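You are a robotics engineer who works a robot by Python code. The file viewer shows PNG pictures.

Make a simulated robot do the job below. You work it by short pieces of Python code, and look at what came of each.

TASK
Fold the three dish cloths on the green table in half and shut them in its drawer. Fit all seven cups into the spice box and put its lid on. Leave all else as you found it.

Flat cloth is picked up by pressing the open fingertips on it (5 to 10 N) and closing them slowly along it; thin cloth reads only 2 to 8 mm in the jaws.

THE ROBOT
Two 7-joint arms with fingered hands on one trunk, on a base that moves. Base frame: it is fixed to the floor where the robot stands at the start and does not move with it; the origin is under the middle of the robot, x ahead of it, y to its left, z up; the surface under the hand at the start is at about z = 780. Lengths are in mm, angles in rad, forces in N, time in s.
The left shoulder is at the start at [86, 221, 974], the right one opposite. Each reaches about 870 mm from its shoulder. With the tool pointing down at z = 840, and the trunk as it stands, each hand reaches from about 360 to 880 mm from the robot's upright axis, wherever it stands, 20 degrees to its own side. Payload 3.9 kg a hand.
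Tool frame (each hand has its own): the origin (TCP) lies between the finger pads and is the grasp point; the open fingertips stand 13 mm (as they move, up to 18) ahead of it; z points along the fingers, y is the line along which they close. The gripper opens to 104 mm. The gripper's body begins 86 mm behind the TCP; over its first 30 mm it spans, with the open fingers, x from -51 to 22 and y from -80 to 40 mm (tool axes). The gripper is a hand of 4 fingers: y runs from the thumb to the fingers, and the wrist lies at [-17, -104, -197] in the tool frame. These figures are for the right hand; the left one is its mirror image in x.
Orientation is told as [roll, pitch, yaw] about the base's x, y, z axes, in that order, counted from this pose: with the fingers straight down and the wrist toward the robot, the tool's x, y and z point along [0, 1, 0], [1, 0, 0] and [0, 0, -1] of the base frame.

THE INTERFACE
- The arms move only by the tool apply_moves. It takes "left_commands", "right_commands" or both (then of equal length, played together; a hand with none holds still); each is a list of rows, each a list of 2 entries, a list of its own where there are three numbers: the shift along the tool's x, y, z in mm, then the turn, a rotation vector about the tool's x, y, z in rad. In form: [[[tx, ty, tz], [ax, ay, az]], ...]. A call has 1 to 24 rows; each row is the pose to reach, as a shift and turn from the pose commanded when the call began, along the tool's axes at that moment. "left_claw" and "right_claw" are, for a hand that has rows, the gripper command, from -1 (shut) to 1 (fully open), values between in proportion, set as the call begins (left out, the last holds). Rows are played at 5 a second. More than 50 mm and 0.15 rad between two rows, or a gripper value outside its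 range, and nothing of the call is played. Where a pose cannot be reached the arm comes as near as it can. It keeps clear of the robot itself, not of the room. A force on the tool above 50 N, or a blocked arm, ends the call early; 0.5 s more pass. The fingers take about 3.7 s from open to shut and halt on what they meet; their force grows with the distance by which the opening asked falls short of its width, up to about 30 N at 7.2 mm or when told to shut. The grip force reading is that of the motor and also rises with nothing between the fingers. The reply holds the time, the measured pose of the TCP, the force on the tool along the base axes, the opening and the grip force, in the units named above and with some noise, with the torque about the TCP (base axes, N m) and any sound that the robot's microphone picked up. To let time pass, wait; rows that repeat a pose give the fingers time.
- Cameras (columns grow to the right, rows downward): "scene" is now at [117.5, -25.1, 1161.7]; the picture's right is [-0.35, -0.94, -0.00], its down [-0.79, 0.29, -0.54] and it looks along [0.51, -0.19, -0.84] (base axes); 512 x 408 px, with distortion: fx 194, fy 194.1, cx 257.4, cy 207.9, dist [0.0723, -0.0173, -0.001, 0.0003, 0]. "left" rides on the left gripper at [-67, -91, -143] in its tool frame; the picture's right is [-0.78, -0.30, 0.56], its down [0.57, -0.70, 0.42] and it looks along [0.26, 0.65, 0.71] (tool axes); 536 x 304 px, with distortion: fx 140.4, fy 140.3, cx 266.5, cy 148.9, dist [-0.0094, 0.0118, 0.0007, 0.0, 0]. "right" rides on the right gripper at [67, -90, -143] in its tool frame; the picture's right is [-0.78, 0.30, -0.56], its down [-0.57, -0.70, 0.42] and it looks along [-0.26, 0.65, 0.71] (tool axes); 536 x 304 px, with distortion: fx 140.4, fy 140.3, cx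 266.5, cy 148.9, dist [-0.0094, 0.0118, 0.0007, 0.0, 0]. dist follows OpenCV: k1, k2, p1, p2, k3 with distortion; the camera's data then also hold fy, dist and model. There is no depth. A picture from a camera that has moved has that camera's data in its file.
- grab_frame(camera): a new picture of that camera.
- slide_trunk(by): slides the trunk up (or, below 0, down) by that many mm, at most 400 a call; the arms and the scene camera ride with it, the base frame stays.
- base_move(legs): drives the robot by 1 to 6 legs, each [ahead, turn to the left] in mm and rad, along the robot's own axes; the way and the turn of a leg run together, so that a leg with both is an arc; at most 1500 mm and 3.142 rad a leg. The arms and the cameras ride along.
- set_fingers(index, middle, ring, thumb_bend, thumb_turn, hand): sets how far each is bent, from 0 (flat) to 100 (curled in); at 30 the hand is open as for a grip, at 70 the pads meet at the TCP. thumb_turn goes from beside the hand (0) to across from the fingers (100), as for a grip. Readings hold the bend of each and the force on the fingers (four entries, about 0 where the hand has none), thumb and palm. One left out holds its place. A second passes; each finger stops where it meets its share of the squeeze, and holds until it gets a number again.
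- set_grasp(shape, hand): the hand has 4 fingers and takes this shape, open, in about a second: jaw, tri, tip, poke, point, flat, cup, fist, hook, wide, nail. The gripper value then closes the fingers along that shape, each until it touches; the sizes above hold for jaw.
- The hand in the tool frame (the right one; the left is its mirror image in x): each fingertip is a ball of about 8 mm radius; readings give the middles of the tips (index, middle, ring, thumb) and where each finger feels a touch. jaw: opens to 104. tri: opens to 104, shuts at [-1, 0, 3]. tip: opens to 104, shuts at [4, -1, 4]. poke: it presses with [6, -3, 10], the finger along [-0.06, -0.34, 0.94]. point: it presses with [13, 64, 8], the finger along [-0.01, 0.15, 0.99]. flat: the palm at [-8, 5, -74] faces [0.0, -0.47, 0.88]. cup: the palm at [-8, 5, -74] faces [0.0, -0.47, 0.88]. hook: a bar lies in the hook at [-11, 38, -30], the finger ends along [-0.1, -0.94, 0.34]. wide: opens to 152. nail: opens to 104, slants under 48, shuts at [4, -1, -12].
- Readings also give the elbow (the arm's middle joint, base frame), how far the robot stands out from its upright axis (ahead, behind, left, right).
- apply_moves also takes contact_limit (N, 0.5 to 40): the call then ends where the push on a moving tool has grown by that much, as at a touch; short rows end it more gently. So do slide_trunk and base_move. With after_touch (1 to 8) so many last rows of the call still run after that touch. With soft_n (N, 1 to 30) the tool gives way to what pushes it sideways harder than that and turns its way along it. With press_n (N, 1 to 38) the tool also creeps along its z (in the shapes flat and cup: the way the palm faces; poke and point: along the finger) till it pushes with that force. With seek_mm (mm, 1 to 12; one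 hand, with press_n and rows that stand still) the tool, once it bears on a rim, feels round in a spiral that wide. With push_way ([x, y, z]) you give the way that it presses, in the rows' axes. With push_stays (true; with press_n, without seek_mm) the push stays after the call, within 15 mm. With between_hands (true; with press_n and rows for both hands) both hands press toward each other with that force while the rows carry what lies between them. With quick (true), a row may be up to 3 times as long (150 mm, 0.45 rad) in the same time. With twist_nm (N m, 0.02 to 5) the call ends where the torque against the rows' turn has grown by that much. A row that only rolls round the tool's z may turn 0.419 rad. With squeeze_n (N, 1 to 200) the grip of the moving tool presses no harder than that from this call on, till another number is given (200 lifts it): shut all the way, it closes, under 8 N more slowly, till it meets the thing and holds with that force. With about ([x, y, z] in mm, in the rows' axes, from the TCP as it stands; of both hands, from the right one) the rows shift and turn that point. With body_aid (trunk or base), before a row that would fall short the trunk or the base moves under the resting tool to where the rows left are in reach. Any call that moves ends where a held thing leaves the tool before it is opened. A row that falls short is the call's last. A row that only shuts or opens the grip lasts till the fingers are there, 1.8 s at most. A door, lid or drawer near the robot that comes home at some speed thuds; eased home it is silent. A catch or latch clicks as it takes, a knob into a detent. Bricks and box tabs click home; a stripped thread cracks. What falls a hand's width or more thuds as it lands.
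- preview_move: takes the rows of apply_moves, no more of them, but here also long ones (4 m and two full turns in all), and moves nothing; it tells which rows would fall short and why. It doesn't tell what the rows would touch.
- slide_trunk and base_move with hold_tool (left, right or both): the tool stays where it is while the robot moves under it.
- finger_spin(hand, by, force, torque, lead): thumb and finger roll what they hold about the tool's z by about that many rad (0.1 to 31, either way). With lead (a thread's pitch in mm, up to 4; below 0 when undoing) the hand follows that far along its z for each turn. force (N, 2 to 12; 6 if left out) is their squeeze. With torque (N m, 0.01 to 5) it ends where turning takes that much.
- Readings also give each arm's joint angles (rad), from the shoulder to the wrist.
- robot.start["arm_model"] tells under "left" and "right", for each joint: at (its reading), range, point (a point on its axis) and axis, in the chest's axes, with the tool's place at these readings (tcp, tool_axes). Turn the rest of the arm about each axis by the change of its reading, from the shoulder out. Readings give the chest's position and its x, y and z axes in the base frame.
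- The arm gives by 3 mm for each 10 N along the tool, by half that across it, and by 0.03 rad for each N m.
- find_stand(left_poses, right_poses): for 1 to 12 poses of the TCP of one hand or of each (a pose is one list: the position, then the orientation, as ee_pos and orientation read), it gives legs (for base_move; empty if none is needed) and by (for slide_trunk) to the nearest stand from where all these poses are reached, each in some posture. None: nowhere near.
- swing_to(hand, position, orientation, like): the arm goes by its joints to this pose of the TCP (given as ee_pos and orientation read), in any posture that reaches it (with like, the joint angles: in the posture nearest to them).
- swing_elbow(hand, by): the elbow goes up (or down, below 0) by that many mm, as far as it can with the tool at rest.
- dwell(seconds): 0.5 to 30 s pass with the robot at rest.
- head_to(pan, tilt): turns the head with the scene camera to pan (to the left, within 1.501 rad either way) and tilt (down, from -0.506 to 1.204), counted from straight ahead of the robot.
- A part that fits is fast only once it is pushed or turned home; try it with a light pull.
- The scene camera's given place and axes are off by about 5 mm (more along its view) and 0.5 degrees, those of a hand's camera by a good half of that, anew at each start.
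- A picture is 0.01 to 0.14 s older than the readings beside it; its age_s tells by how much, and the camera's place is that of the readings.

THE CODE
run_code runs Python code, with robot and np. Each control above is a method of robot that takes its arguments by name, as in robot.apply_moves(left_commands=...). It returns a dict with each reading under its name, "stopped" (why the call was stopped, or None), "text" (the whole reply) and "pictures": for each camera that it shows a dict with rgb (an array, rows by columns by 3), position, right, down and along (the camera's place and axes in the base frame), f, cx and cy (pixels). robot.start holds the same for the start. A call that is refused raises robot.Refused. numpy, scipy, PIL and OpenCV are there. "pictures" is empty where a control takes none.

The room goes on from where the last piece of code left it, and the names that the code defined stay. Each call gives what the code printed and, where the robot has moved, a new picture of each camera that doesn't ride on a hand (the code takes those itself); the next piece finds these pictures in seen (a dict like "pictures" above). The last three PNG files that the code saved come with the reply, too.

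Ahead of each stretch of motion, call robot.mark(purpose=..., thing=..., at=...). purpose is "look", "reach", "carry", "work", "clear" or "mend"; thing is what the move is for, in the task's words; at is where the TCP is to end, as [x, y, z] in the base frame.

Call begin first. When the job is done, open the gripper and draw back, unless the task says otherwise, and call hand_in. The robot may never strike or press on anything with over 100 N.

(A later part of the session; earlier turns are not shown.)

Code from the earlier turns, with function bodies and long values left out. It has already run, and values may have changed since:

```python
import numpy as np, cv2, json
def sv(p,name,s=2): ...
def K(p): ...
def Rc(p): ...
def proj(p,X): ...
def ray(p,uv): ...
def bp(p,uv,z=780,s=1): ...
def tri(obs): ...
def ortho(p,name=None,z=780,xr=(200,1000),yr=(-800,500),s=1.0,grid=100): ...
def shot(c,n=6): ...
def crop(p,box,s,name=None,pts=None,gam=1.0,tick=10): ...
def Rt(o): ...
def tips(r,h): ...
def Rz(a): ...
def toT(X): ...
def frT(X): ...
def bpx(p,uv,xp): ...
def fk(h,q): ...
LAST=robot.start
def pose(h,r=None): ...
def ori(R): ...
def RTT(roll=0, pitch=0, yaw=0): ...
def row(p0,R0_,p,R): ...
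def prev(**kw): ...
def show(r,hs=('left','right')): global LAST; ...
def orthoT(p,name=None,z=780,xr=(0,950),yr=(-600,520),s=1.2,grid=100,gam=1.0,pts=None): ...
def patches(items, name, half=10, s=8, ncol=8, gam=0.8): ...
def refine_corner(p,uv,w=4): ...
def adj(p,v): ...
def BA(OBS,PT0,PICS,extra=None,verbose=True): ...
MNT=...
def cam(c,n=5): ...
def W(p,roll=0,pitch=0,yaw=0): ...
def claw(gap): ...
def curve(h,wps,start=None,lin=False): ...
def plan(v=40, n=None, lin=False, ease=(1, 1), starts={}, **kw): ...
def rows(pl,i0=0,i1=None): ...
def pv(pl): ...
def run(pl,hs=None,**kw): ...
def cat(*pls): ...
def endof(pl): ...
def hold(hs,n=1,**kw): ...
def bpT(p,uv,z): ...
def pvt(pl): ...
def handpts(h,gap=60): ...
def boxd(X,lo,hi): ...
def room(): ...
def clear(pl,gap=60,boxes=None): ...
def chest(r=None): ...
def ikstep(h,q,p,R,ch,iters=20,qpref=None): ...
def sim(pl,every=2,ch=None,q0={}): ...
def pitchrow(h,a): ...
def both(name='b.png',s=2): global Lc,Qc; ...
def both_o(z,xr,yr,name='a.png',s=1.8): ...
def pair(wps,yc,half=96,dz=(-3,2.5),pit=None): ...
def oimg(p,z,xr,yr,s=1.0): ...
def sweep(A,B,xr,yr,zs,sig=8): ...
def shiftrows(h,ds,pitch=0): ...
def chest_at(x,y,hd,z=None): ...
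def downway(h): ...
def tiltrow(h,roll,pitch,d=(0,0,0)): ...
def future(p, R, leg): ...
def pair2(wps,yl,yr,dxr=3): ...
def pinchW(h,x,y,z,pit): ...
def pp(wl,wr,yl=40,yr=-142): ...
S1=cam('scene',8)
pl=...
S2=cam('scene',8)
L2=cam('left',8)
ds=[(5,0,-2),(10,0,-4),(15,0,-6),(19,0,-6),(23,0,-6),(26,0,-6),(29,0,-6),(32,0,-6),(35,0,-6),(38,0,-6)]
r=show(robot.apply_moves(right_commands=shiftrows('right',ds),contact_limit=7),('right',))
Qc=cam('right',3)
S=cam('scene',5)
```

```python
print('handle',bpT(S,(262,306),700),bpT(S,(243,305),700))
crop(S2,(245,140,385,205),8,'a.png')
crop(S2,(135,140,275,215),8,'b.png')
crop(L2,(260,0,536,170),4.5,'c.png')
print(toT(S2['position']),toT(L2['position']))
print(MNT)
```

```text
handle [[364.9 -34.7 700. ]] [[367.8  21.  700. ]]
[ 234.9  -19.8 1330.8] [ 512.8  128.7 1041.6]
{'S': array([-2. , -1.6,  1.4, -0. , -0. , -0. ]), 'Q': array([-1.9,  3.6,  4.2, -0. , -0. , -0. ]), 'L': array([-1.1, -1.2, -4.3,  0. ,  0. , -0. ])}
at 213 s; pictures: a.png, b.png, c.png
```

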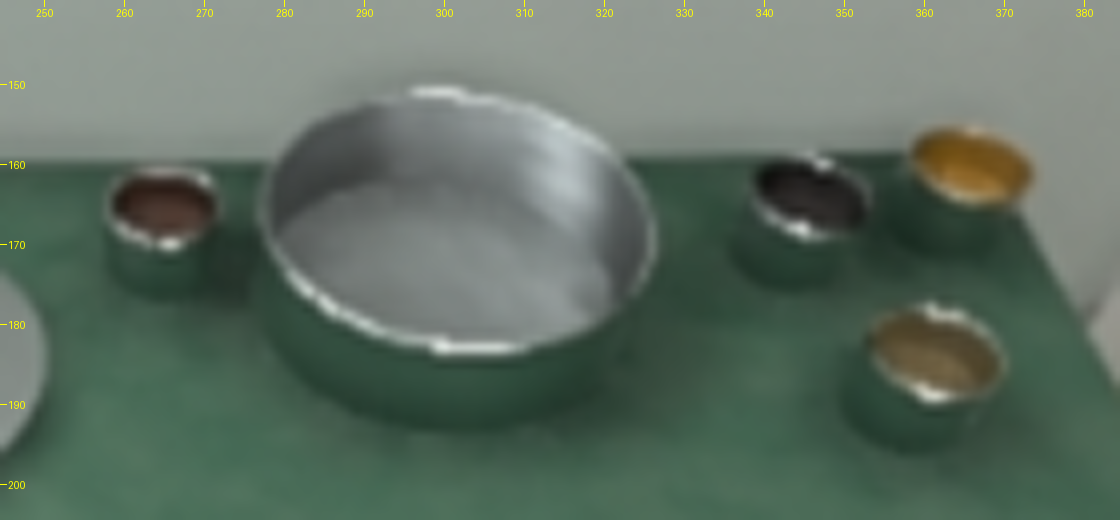

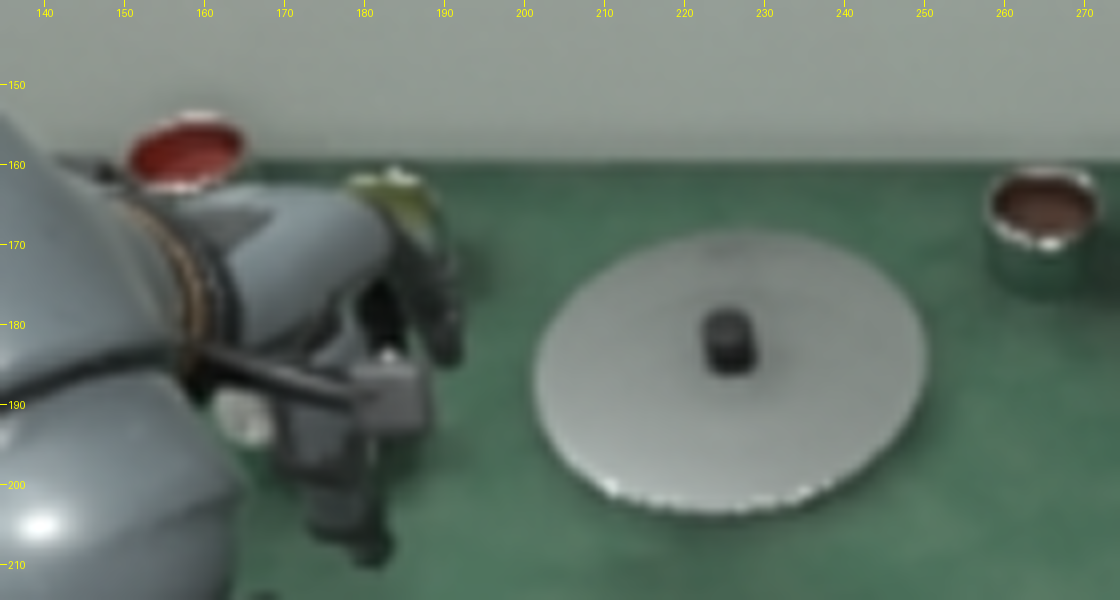

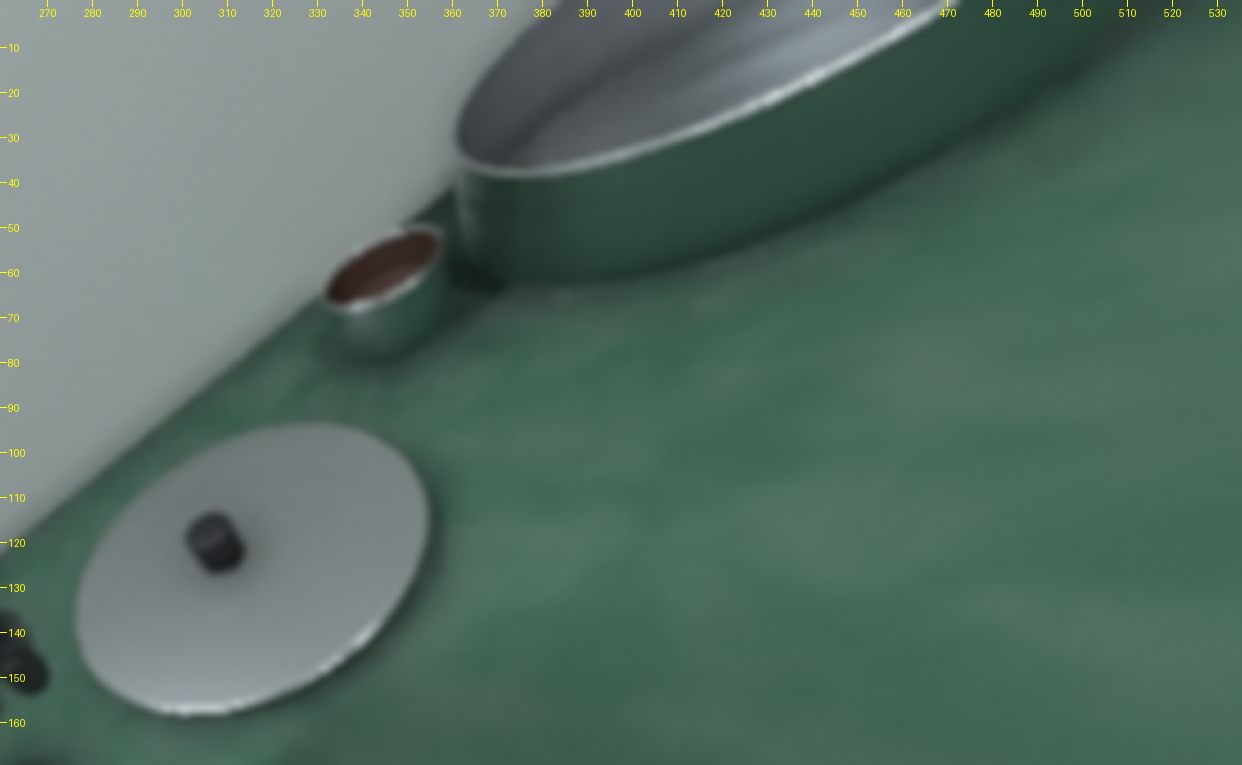

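```python
from scipy.optimize import least_squares
def circ(c,r,n=720):
    a=np.linspace(0,2*np.pi,n,endpoint=False)
    return np.array(c,float)+r*np.c_[np.cos(a),np.sin(a),0*a]
def cres(p,uv,c,r):
    # signed image distance (px) of points to the projected horizontal circle (T frame)
    uv=np.asarray(uv,float).reshape(-1,2)
    def f(u):
        X=bpT(p,u,c[2]); return np.hypot(X[:,0]-c[0],X[:,1]-c[1])-r
    f0=f(uv); g=np.hypot(f(uv+[.1,0])-f0,f(uv+[0,.1])-f0)/.1
    return f0/g
def cfit(obs,x0,fix={}):
    names=['x','y','z','r']; fr=[i for i,n in enumerate(names) if n not in fix]
    def full(v):
        w=np.array(x0,float); w[fr]=v
        for n,val in fix.items(): w[names.index(n)]=val
        return w
    def res(v):
        w=full(v); return np.concatenate([cres(p,uv,w[:3],w[3]) for p,uv in obs])
    s=least_squares(res,np.array(x0,float)[fr],loss='soft_l1',f_scale=0.4,diff_step=1e-4,x_scale=1)
    return full(s.x),round(float(np.sqrt(np.mean(s.fun**2))),2)
rimS=[(277.5,166),(281,157),(288,152.5),(299,150.7),(312,153.5),(322,160),(326.3,169.5),(322,178.5),(312,182.5),(302,183),(291,180.5),(282,174.5)]
rimL=[(361,29),(365,36.3),(375,38),(400,34.3),(430,21.5),(460,6.5),(370,13),(380,3)]
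print('box rim',cfit([(S2,rimS),(L2,rimL)],(830,-190,840,90)))
for z in (830,835,840,845): print(z,cfit([(S2,rimS)],(830,-190,840,90),{'z':z}),cfit([(L2,rimL)],(830,-190,840,90),{'z':z}))
print('box foot',cfit([(S2,[(302,193.2),(290,191.3),(314,191.5)]),(L2,[(385,63),(410,59),(440,47),(470,30)])],(830,-190,780,90),{'z':780}))
lidS=[(201.2,186),(206,176),(215,170.3),(227,168),(240,170),(248,176),(250.5,184),(246,194),(237,200.7),(223,203.7),(211,201),(204,195)]
lidL=[(276.3,137),(280,121),(292,105),(310,95.5),(328,93.2),(345,98),(355,114),(349,132),(333,148.3),(315,156.7),(300,158.7),(283,152.3)]
print('lid',cfit([(S2,lidS),(L2,lidL)],(775,97,790,92)))
cS=[(258,165),(260,161.7),(265,160.6),(270,162),(272,165.3),(270,168.7),(265.3,170),(260,168.4)]
cL=[(331.5,65),(335,58.5),(344,52),(353,49.6),(357.7,52.5),(355,58.5),(347,64.5),(338,67.7)]
print('brown cup',cfit([(S2,cS),(L2,cL)],(850,-55,825,27)))
```

```text
box rim (array([ 825.8, -192.8,  838.5,   92.8]), 0.31)
830 (array([ 836.7, -195.7,  830. ,   94.7]), 0.25) (array([ 838.6, -206.1,  830. ,   96.4]), 0.35)
835 (array([ 830.7, -194. ,  835. ,   93.7]), 0.25) (array([ 830.9, -198.2,  835. ,   94.1]), 0.35)
840 (array([ 824.7, -192.2,  840. ,   92.8]), 0.25) (array([ 823.2, -190.3,  840. ,   91.9]), 0.35)
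845 (array([ 818.7, -190.5,  845. ,   91.9]), 0.25) (array([ 815.5, -182.4,  845. ,   89.6]), 0.35)
box foot (array([ 838.4, -197.6,  780. ,   99.4]), 0.55)
lid (array([777.4, 100.5, 789.5,  96.7]), 0.67)
brown cup (array([851. , -52.7, 824.3,  28.2]), 0.21)
at 213 s; pictures: none, as the robot has not moved
```

```python
print('table back',bpT(S2,[(200,159.5),(250,159.6),(330,159.2),(355,158.7)],780))
print('table back L',bpT(L2,[(280,104),(310,81.5),(355,45)],780))
print('table back S1',bpT(S1,[(215,125.3),(250,125.5),(320,125.4)],780))
crop(S2,(340,100,512,270),6,'a.png',gam=0.8)
crop(S1,(330,90,512,250),6,'b.png',gam=0.8)
crop(S1,(0,0,200,150),5,'c.png',gam=0.8)
```

```text
table back [[ 939.9  231.   780. ]
 [ 941.     9.9  780. ]
 [ 940.  -344.   780. ]
 [ 940.9 -452.   780. ]]
table back L [[ 951.1  129.1  780. ]
 [ 941.6   13.2  780. ]
 [ 940.8 -138.1  780. ]]
table back S1 [[ 943.4  208.6  780. ]
 [ 944.9   23.9  780. ]
 [ 942.5 -344.5  780. ]]
at 213 s; pictures: a.png, b.png, c.png
```

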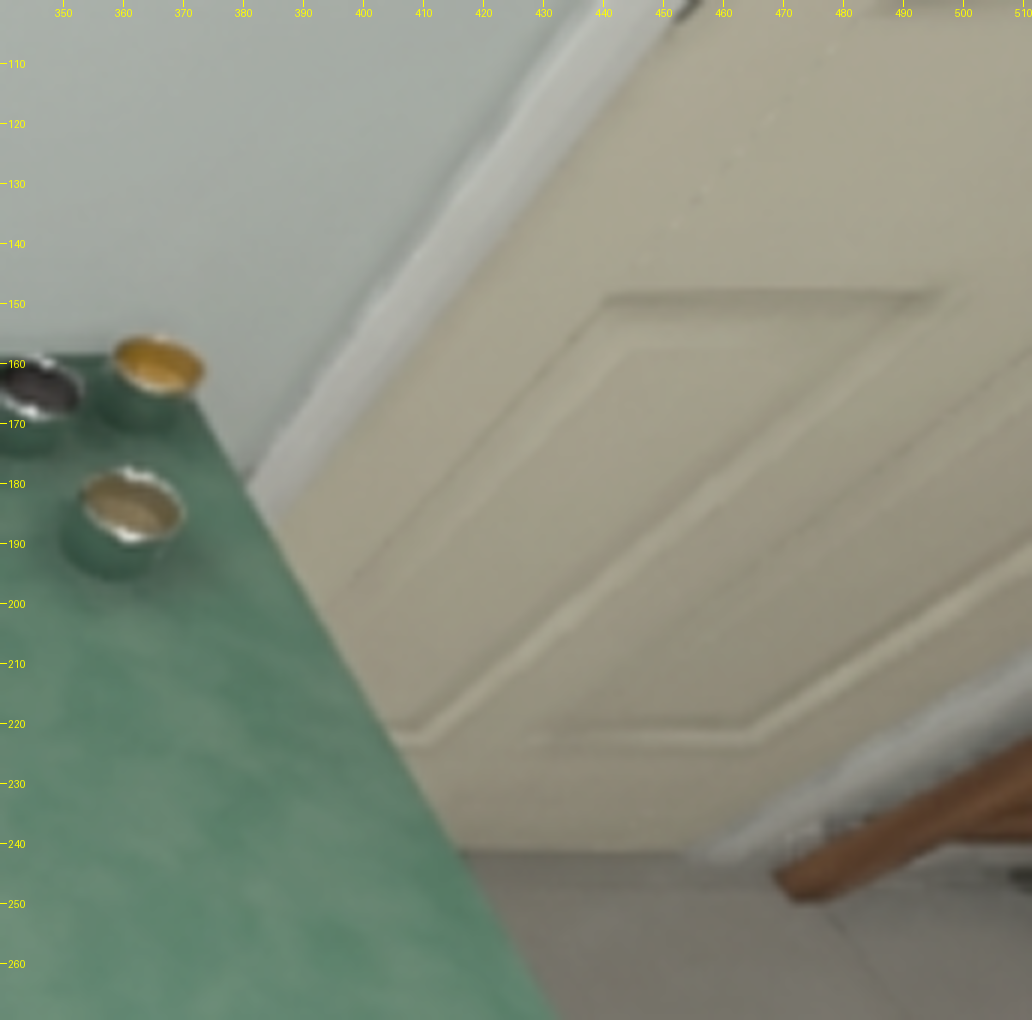

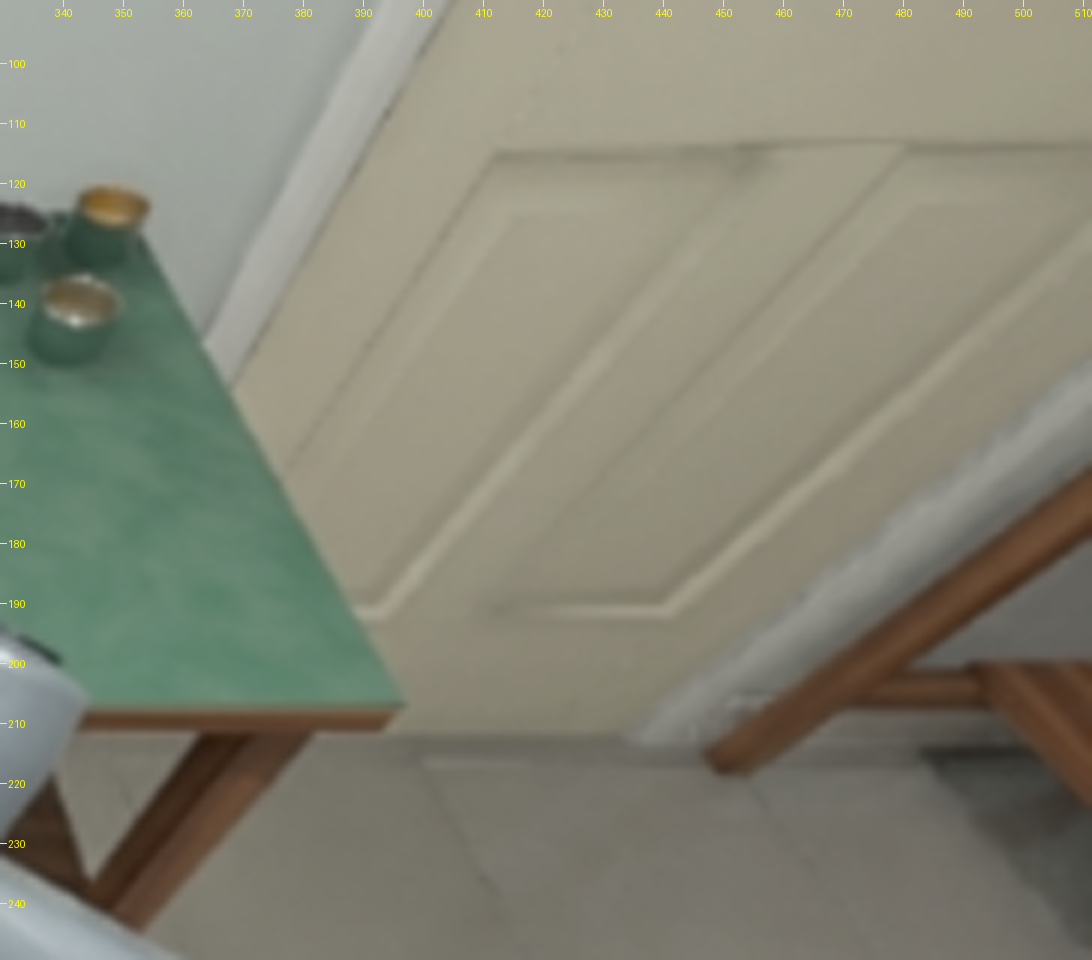

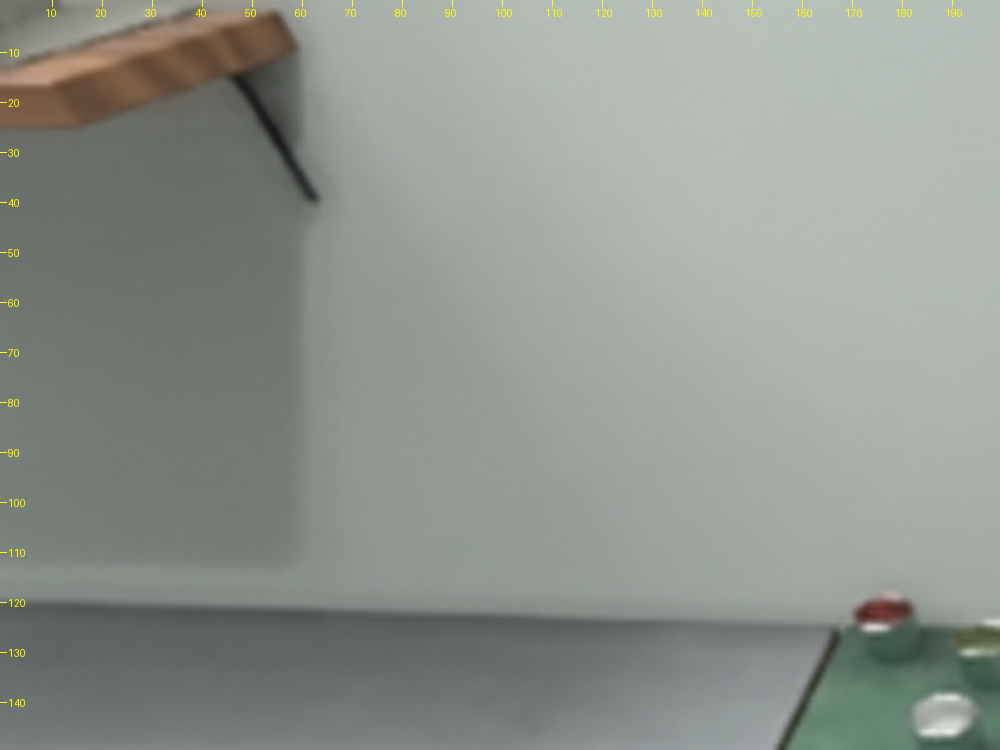

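```python
print('door foot',bpT(S2,[(420,241.3),(450,241.7)],0),bpT(S1,[(390,212),(430,212.5)],0),bpT(S1,[(495,214)],0))
X,e=tri([(S2,(440.5,149.5),1),(S1,(412,115.5),1)]); print(toT(X),e)
X,e=tri([(S2,(410,223),1),(S1,(393,192),1)]); print(toT(X),e)
cups={}
D=dict(black=[(338.2,163),(340.5,159.7),(346,159.3),(351,162),(353.4,166),(351,169),(345,168.3),(340,166)],
 orange=[(358,158.5),(361,155.8),(366,155.5),(371,157.7),(373.6,161.5),(371,164.7),(366,164.7),(360.5,162.5)],
 tan=[(352.7,182),(355.5,178.6),(361,178),(367,180.7),(370,185.3),(367.5,188.7),(361,189),(355.5,186)],
 red=[(150.3,159),(153,155.6),(159,153.8),(163.5,155),(165.2,157.7),(162,161.7),(156.5,163),(152,162)],brown=cS)
for k,v in D.items():
    print(k,cfit([(S2,v)],(850,-400,824,28),{'z':824}))
orthoT(S2,'a.png',824,(660,960),(-520,0),2.2,50)
orthoT(S1,'b.png',824,(660,960),(0,450),2.2,50)
```

```text
door foot [[  961.  -1231.3     0. ]
 [  959.7 -1438.9     0. ]] [[  962.6 -1122.9     0. ]
 [  958.7 -1433.9     0. ]] [[  945.5 -1917.5     0. ]]
[ 940.6 -779.1  820.3] [2.1, 2.1]
[  954.6 -1007.3   253.1] [0.2, 0.2]
black (array([ 853. , -372.6,  824. ,   28.8]), 0.34)
orange (array([ 874.8, -456.4,  824. ,   29.2]), 0.14)
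tan (array([ 801.2, -417.4,  824. ,   68.2]), 3.83)
red (array([-29901.1,  -6786.2,    824. ,  31611.3]), 3.17)
brown (array([849.8, -53.1, 824. ,  28.3]), 0.08)
at 213 s; pictures: a.png, b.png
```

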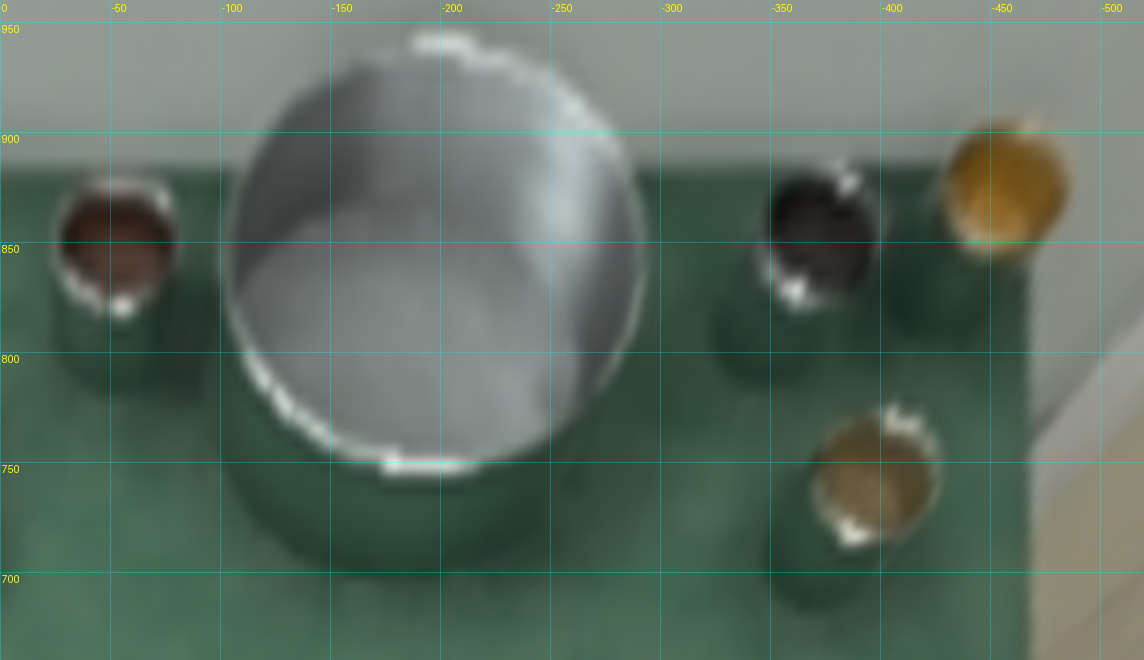

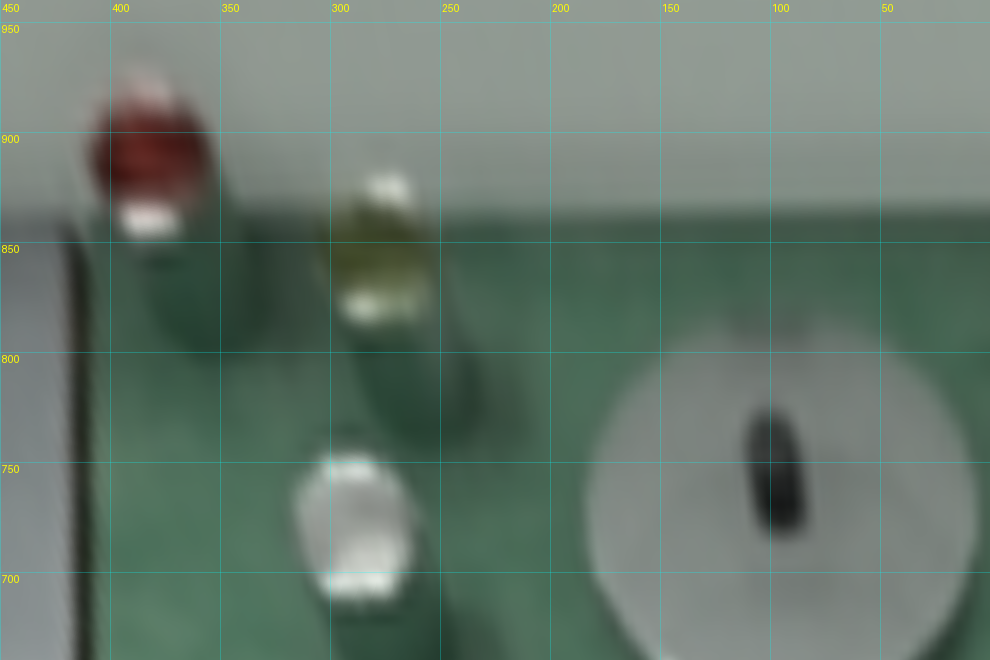

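```python
BOX=np.array([826,-193.]); RR=61
CUP=dict(tan=(742,-398),brown=(850.5,-53),green=(846,279),black=(853,-372.6),orange=(874.8,-456.4),white=(720,288),red=(886,382))
def slot(phi,r=None): return BOX+(RR if r is None else r)*np.array([np.cos(np.radians(phi)),np.sin(np.radians(phi))])
def G(h,xy,z,psi,lam,pit=0):
    return W((xy[0],xy[1],z),np.radians(lam)*(1 if h=='left' else -1),np.radians(pit),np.radians(psi))
job=[('tan','right',15,150,60,10),('brown','right',35,90,0,10),('green','left',-45,30,-60,25),('black','right',45,-30,60,25),('orange','right',45,-90,0,25),('white','left',-20,-150,-60,10),('red','left',-60,None,-60,25)]
q0=dict(left=np.array(LAST['left_joint angles']),right=np.array([0.7,0.64,-0.55,1.46,0.75,-1.14,0.26]))
for bx in (103,133):
    ch=chest_at(bx,-22,-0.007); print('base',bx)
    for n,h,ps0,phi,ps1,lam in job:
        for lab,xy,ps in(('pick',CUP[n],ps0),('place',BOX if phi is None else slot(phi),ps1)):
            o=[]
            for z in (822,890):
                q,e,pts=ikstep(h,q0[h],*G(h,xy,z,ps,lam),ch,80); o.append((q.round(2).tolist(),round(e),pts[3].round().tolist()))
            print(' ',n,lab,o[0],'| up',o[1][0][3],o[1][0][5],o[1][1])
```

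```text
base 103
  tan pick ([0.39, 0.96, -0.38, 1.68, 0.77, -1.07, 0.15], 0, [292.0, -468.0, 980.0]) | up 1.75 -1.2 0
  tan place ([0.74, 0.69, -0.64, 1.54, 1.08, -1.09, -0.45], 0, [387.0, -389.0, 982.0]) | up 1.6 -1.21 0
  brown pick ([1.02, 0.31, -0.82, 1.05, 0.67, -1.0, 0.14], 0, [446.0, -265.0, 1004.0]) | up 1.15 -1.13 0
  brown place ([0.89, 0.37, -0.77, 1.24, 0.3, -1.3, 0.76], 0, [425.0, -293.0, 975.0]) | up 1.32 -1.43 0
  green pick ([0.81, 0.93, -0.83, 1.37, 0.99, -0.76, -0.34], 0, [383.0, 389.0, 1029.0]) | up 1.44 -0.9 0
  green place ([1.45, -0.23, -1.6, 0.15, 1.67, -0.58, -0.48], 49, [427.0, 39.0, 1067.0]) | up 0.22 -0.67 18
  black pick ([0.75, 0.82, -0.59, 1.22, 1.01, -0.85, -0.61], 0, [380.0, -420.0, 1007.0]) | up 1.31 -0.98 0
  black place ([0.92, 0.62, -0.72, 1.12, 1.07, -0.86, -0.74], 0, [424.0, -358.0, 1011.0]) | up 1.21 -0.98 0
  orange pick ([0.91, 0.78, -0.54, 0.81, 1.25, -0.85, -1.02], 0, [411.0, -400.0, 1036.0]) | up 0.93 -0.97 0
  orange place ([0.83, 0.54, -0.8, 1.28, 0.23, -1.32, 0.62], 0, [411.0, -343.0, 979.0]) | up 1.37 -1.44 0
  white pick ([0.41, 1.1, -0.56, 1.87, 0.77, -1.0, 0.34], 0, [291.0, 442.0, 1010.0]) | up 1.94 -1.13 0
  white place ([1.3, -0.02, -1.14, 0.8, 1.01, -0.83, -0.01], 0, [453.0, 102.0, 1051.0]) | up 0.92 -0.96 0
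  red pick ([1.16, 0.67, -0.62, 0.36, 1.59, -0.96, -1.57], 0, [456.0, 306.0, 1080.0]) | up 0.72 -1.02 0
  red place ([1.33, -0.05, -1.25, 0.66, 0.85, -0.71, -0.01], 0, [450.0, 90.0, 1054.0]) | up 0.83 -0.86 0
base 133
  tan pick ([0.28, 1.0, -0.33, 1.81, 0.76, -1.07, 0.19], 0, [295.0, -480.0, 981.0]) | up 1.87 -1.21 0
  tan place ([0.66, 0.74, -0.63, 1.68, 1.05, -1.1, -0.38], 0, [396.0, -406.0, 973.0]) | up 1.75 -1.23 0
  brown pick ([0.93, 0.37, -0.81, 1.25, 0.61, -1.07, 0.21], 0, [462.0, -289.0, 985.0]) | up 1.34 -1.2 0
  brown place ([0.8, 0.41, -0.77, 1.4, 0.27, -1.37, 0.79], 0, [439.0, -311.0, 960.0]) | up 1.48 -1.5 0
  green pick ([0.72, 1.0, -0.8, 1.52, 0.93, -0.77, -0.26], 0, [389.0, 409.0, 1027.0]) | up 1.6 -0.91 0
  green place ([1.34, -0.03, -1.23, 0.59, 0.94, -0.68, -0.13], 0, [484.0, 95.0, 1058.0]) | up 0.79 -0.83 0
  black pick ([0.64, 0.89, -0.56, 1.4, 0.97, -0.86, -0.53], 0, [382.0, -441.0, 999.0]) | up 1.48 -1.0 0
  black place ([0.82, 0.69, -0.7, 1.32, 1.01, -0.88, -0.64], 0, [432.0, -384.0, 999.0]) | up 1.4 -1.01 0
  orange pick ([0.75, 0.88, -0.51, 1.08, 1.2, -0.86, -0.88], 0, [404.0, -434.0, 1019.0]) | up 1.17 -0.98 0
  orange place ([0.75, 0.59, -0.78, 1.44, 0.21, -1.39, 0.64], 0, [423.0, -362.0, 968.0]) | up 1.53 -1.51 0
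  white pick ([0.3, 1.15, -0.51, 1.98, 0.74, -1.0, 0.38], 0, [296.0, 453.0, 1013.0]) | up 2.05 -1.13 0
  white place ([1.22, 0.08, -1.16, 1.04, 0.89, -0.89, 0.14], 0, [487.0, 133.0, 1034.0]) | up 1.14 -1.02 0
  red pick ([0.89, 0.91, -0.68, 0.93, 1.58, -0.89, -1.27], 0, [429.0, 381.0, 1049.0]) | up 1.04 -1.0 0
  red place ([1.25, 0.07, -1.26, 0.94, 0.7, -0.81, 0.15], 0, [487.0, 129.0, 1039.0]) | up 1.06 -0.94 0
at 213 s; pictures: none, as the robot has not moved
```

```python
print('legs',bpT(S,[(185,324),(333,323)],0),'base front',bpT(S,(256,335),250),bpT(S,(256,335),300))
DRO=0
def room2(): return [((388,-510,755),(941,440,781)),((358,-100,693),(401,27,707)),((401,-285,645),(425,212,756)),((945,-2000,0),(1100,2000,2500))]
pl=plan(v=42,right=[W((345,-150,735),0,-1.12,0),W((343,-165,800),0,-1.1,0),W((420,-205,860),0,-1.0,0),W((560,-300,890),0,-0.6,0.1),W((650,-385,895),-0.1,-0.1,0.2)])
print(len(pl['right']),pvt(pl)); print(clear(pl,26,room2())['right'].round())
sim(pl,3)
```

```text
legs [[ 421.9  398.6    0. ]
 [ 424.8 -463.7    0. ]] base front [[340.  -15.4 250. ]] [[335.1 -15.6 300. ]]
16 every row is in reach
[ 14.  22.  26.  41.  33.  46.  58.  68.  76.  82.  86.  90.  94.  97.  99. 100.]
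r 0 [ 363. -146.  718.] q [-0.39, 0.78, -1.16, 1.69, -2.04, -1.46, 2.37] err 0 elb [  72. -423.  920.]
r 3 [ 346. -169.  810.] q [-0.51, 1.05, -1.15, 2.09, -2.0, -1.43, 2.24] err 0 elb [  60. -473.  984.]
r 6 [ 439. -217.  867.] q [-0.45, 1.37, -0.92, 2.39, -1.56, -1.24, 2.18] err 0 elb [ 108. -519. 1055.]
r 9 [ 538. -283.  888.] q [-0.34, 1.92, -0.59, 2.43, -0.95, -0.93, 2.45] err 0 elb [ 186. -524. 1205.]
r 12 [ 612. -345.  894.] q [-0.37, 2.16, -0.29, 2.18, -0.55, -0.36, 2.46] err 0 elb [ 216. -493. 1269.]
r 15 [ 650. -385.  895.] q [-0.62, 2.37, -0.01, 1.9, -0.33, -0.01, 2.42] err 0 elb [ 263. -459. 1297.]
at 213 s; pictures: scene
```

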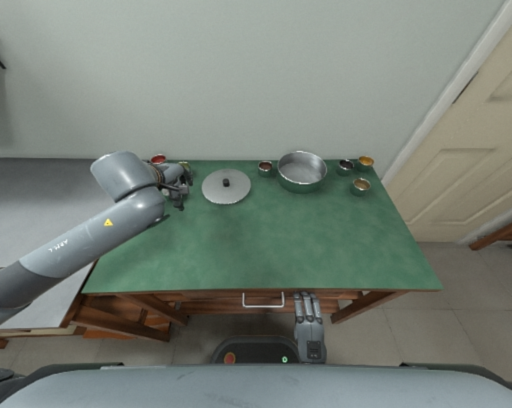

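```python
pl=plan(v=42,right=[W((345,-150,735),0,-1.12,0),W((343,-165,800),0,-1.1,0),W((425,-200,855),0,-1.02,0),W((560,-290,885),0,-0.7,0.1),W((640,-375,895),-0.1,-0.15,0.25)])
print(len(pl['right']),pvt(pl))
robot.mark(purpose='clear',thing='drawer',at=pl['right'][-1][0].tolist())
r=run(pl,right_claw=claw(76))
both('a.png')
```

```text
16 every row is in reach
t 217.1 stopped: None | base [95.7, -43.5, -0.232] chest z 1127.8
  right T [ 642.3 -375.4  894.9] o [-0.098, -0.147, 0.253] F [-0.1 -0.4  0.4] gap 75.8 g 0.1 ff [0.1, 0.0, 0.0, 0.0, 0.0, 0.0] elbT [ 241.6 -482.2 1277.1] q [-0.588, 2.234, -0.016, 2.026, 0.012, -0.11, 1.923]
   {"right joints allow a turn about the tool's z of": [1.745, -1.571]}
at 217 s; pictures: scene, a.png
```

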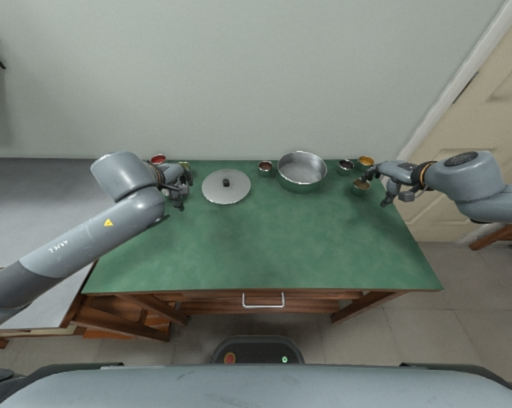

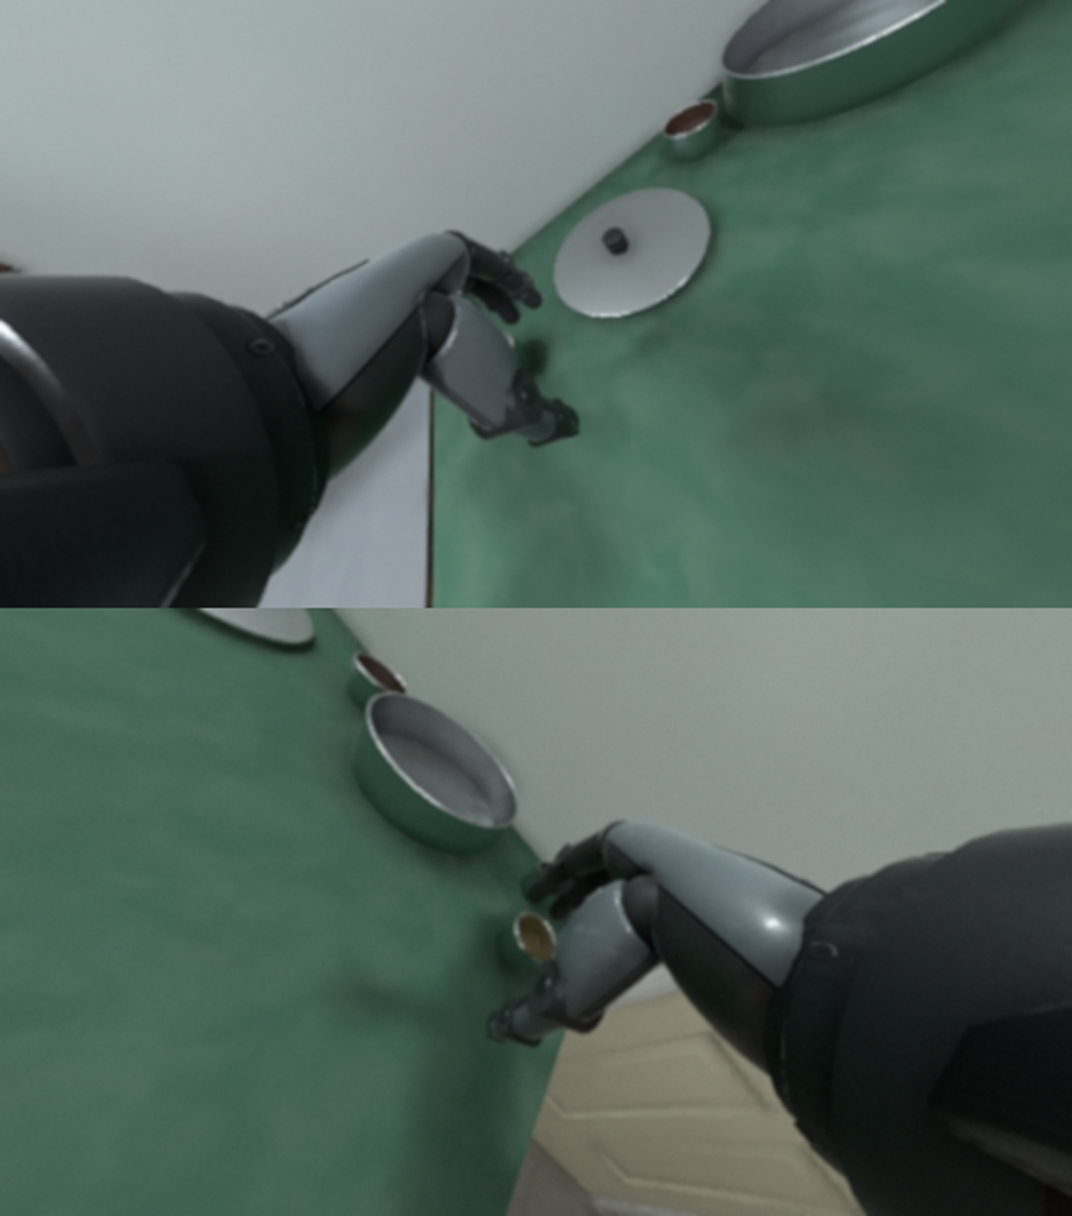

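```python
Q3=cam('right',8); S3=cam('scene',8)
seq=[G('right',CUP['tan'],822,15,10),G('right',CUP['tan'],900,15,10),G('right',slot(150),900,60,10),G('right',slot(150),822,60,10),G('right',slot(150),900,60,10),G('right',CUP['brown'],890,35,10),G('right',CUP['brown'],822,35,10),G('right',CUP['brown'],900,35,10),G('right',slot(90),900,0,10),G('right',CUP['black'],900,45,25),G('right',CUP['black'],822,45,25)]
pl=plan(v=30,lin=True,right=seq)
sim(pl,3,chest_at(133,-22,-0.007))
crop(Q3,(160,10,300,200),6,'a.png',gam=0.8)
```

```text
r 0 [ 651. -377.  889.] q [-0.45, 2.22, -0.17, 2.1, -0.01, -0.13, 1.91] err 0 elb [ 257. -486. 1279.]
r 3 [ 716. -392.  841.] q [-1.09, 2.44, 0.36, 1.73, 0.09, -0.06, 1.93] err 0 elb [ 342. -454. 1258.]
r 6 [ 742. -398.  878.] q [-0.94, 2.57, 0.21, 1.64, 0.16, 0.08, 2.01] err 9 elb [ 354. -427. 1284.]
r 9 [ 750. -334.  900.] q [-0.95, 2.57, 0.34, 1.61, -0.06, 0.19, 2.09] err 12 elb [ 357. -424. 1285.]
r 12 [ 762. -251.  900.] q [-1.15, 2.57, 0.69, 1.49, -0.32, 0.33, 2.12] err 28 elb [ 373. -426. 1259.]
r 15 [ 773. -167.  900.] q [-1.15, 2.57, 0.78, 1.43, -0.13, 0.42, 1.81] err 109 elb [ 374. -424. 1261.]
r 18 [ 773. -162.  829.] q [-1.15, 2.57, 0.69, 1.53, 0.39, 0.25, 1.3] err 167 elb [ 373. -426. 1259.]
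r 21 [ 783. -148.  899.] q [-1.15, 2.57, 0.79, 1.41, -0.17, 0.38, 1.92] err 134 elb [ 374. -424. 1261.]
r 24 [833. -78. 892.] q [-1.15, 2.57, 0.89, 1.27, -0.76, 0.34, 2.81] err 246 elb [ 374. -422. 1263.]
r 27 [850. -53. 832.] q [-1.15, 2.57, 0.55, 1.37, -0.65, 0.06, 3.0] err 331 elb [ 372. -429. 1257.]
r 30 [850. -53. 900.] q [-1.15, 2.57, 0.81, 1.25, -0.92, 0.36, 3.0] err 291 elb [ 374. -423. 1262.]
r 33 [839. -90. 900.] q [-0.91, 2.57, 0.3, 1.56, -0.15, 0.01, 3.0] err 281 elb [ 352. -423. 1291.]
r 36 [ 828. -126.  900.] q [-1.06, 2.57, 0.73, 1.7, 1.2, -0.56, 1.63] err 222 elb [ 368. -420. 1275.]
r 39 [ 834. -199.  900.] q [-1.15, 2.57, 0.94, 1.61, 1.14, -0.61, 1.16] err 164 elb [ 374. -421. 1265.]
r 42 [ 843. -281.  900.] q [-1.15, 2.57, 0.82, 1.54, 1.24, -0.33, 0.72] err 115 elb [ 374. -423. 1262.]
r 45 [ 852. -362.  900.] q [-1.15, 2.57, 0.84, 1.35, 2.16, -0.26, -0.52] err 105 elb [ 374. -423. 1262.]
r 48 [ 853. -373.  831.] q [-1.15, 2.57, 0.81, 1.28, 2.54, -0.16, -0.92] err 180 elb [ 374. -423. 1262.]
r 49 [ 853. -373.  822.] q [-1.15, 2.57, 0.81, 1.28, 2.6, -0.15, -0.97] err 189 elb [ 374. -423. 1262.]
at 217 s; pictures: a.png
```

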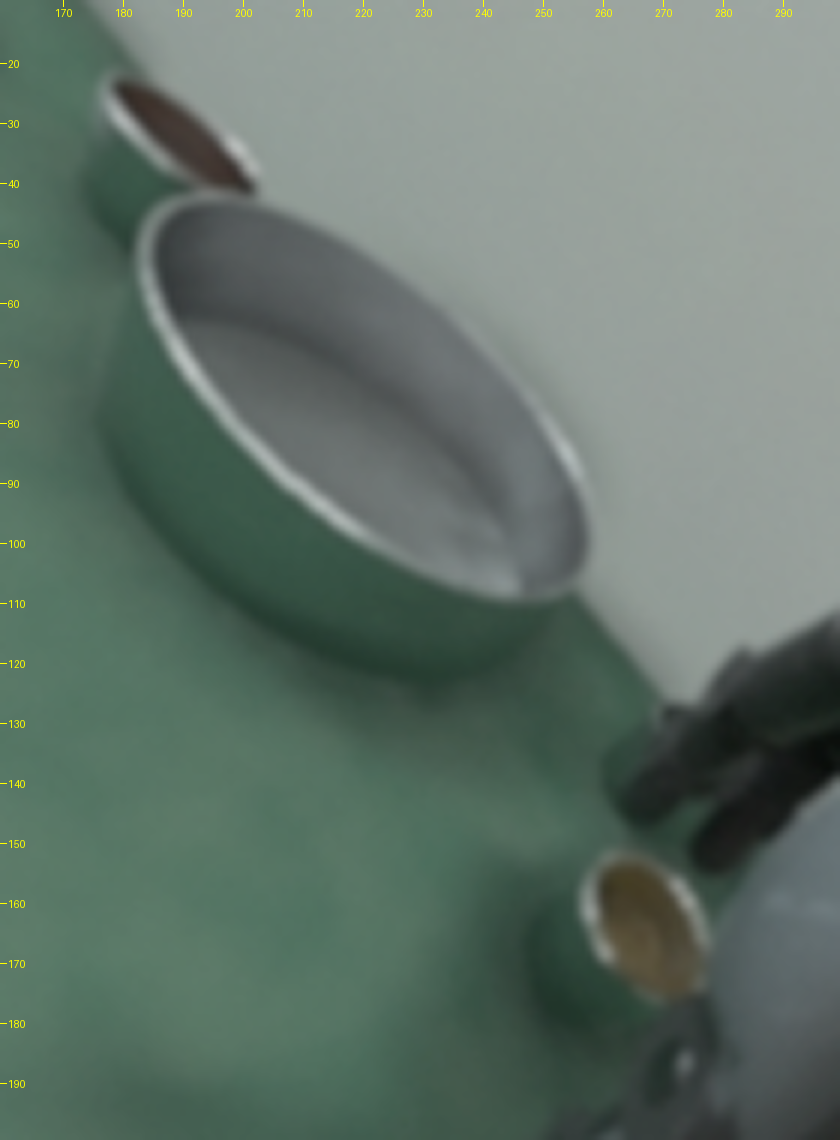

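```python
robot.mark(purpose='reach',thing='tan spice cup',at=G('right',CUP['tan'],818,15,10)[0].tolist())
r=show(robot.base_move(legs=[[30,0]]))
r=show(robot.swing_elbow(hand='right',by=-270),('right',))
r=show(robot.set_grasp(shape='tip',hand='right'),('right',))
print(r['right_fingertips'],r['right_bend'])
both('a.png')
S=cam('scene',5); crop(S,(330,130,470,240),8,'b.png',gam=0.7)
```

```text
t 218.5 stopped: None | base [128.3, -50.1, -0.236] chest z 1127.9
  left T [648.8 195.1 905.1] o [0.002, -0.101, -0.007] F [-0.4  0.   0.3] gap 69.5 g 0.1 ff [0.0, 0.1, 0.0, 0.0, 0.0, 0.0] elbT [284.6 445.7 988.8] q [0.209, 1.07, -0.414, 2.4, 0.489, -1.381, 0.977]
  right T [ 671.  -375.5  895.9] o [-0.1, -0.15, 0.253] F [-0.2 -0.   0.7] gap 75.8 g 0.0 ff [0.0, 0.0, 0.0, 0.1, 0.1, 0.0] elbT [ 270.5 -482.9 1276.9] q [-0.581, 2.234, -0.021, 2.03, 0.01, -0.112, 1.923]
t 220.2 stopped: None | base [128.3, -50.1, -0.236] chest z 1128.0
  right T [ 671.8 -375.5  895.4] o [-0.096, -0.152, 0.255] F [-0.2  0.1  0.4] gap 75.8 g 0.0 ff [0.0, 0.0, 0.1, 0.0, 0.0, 0.0] elbT [ 245.1 -510.4 1229.8] q [-1.012, 2.019, 0.538, 2.114, 0.665, -0.33, 1.119]
   {'right hand out of reach, approached as far as the arm can': 'row 1'}
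t 221.1 stopped: None | base [128.3, -50.0, -0.236] chest z 1128.0
  right T [ 671.7 -375.5  895.2] o [-0.096, -0.152, 0.255] F [-0.2  0.1  0.4] gap 95.6 g 0.1 ff [0.0, 0.0, 0.0, 0.1, 0.0, 0.0] elbT [ 245.1 -510.4 1229.8] q [-1.011, 2.018, 0.534, 2.114, 0.66, -0.33, 1.122]
[[11.7, 57.2, 2.7], [-11.0, -2.5, -41.5], [-30.5, -6.8, -51.8], [0.5, -60.2, 1.1]] [31.0, 91.0, 94.0, 36.0, 97.0]
at 223 s; pictures: scene, a.png, b.png
```

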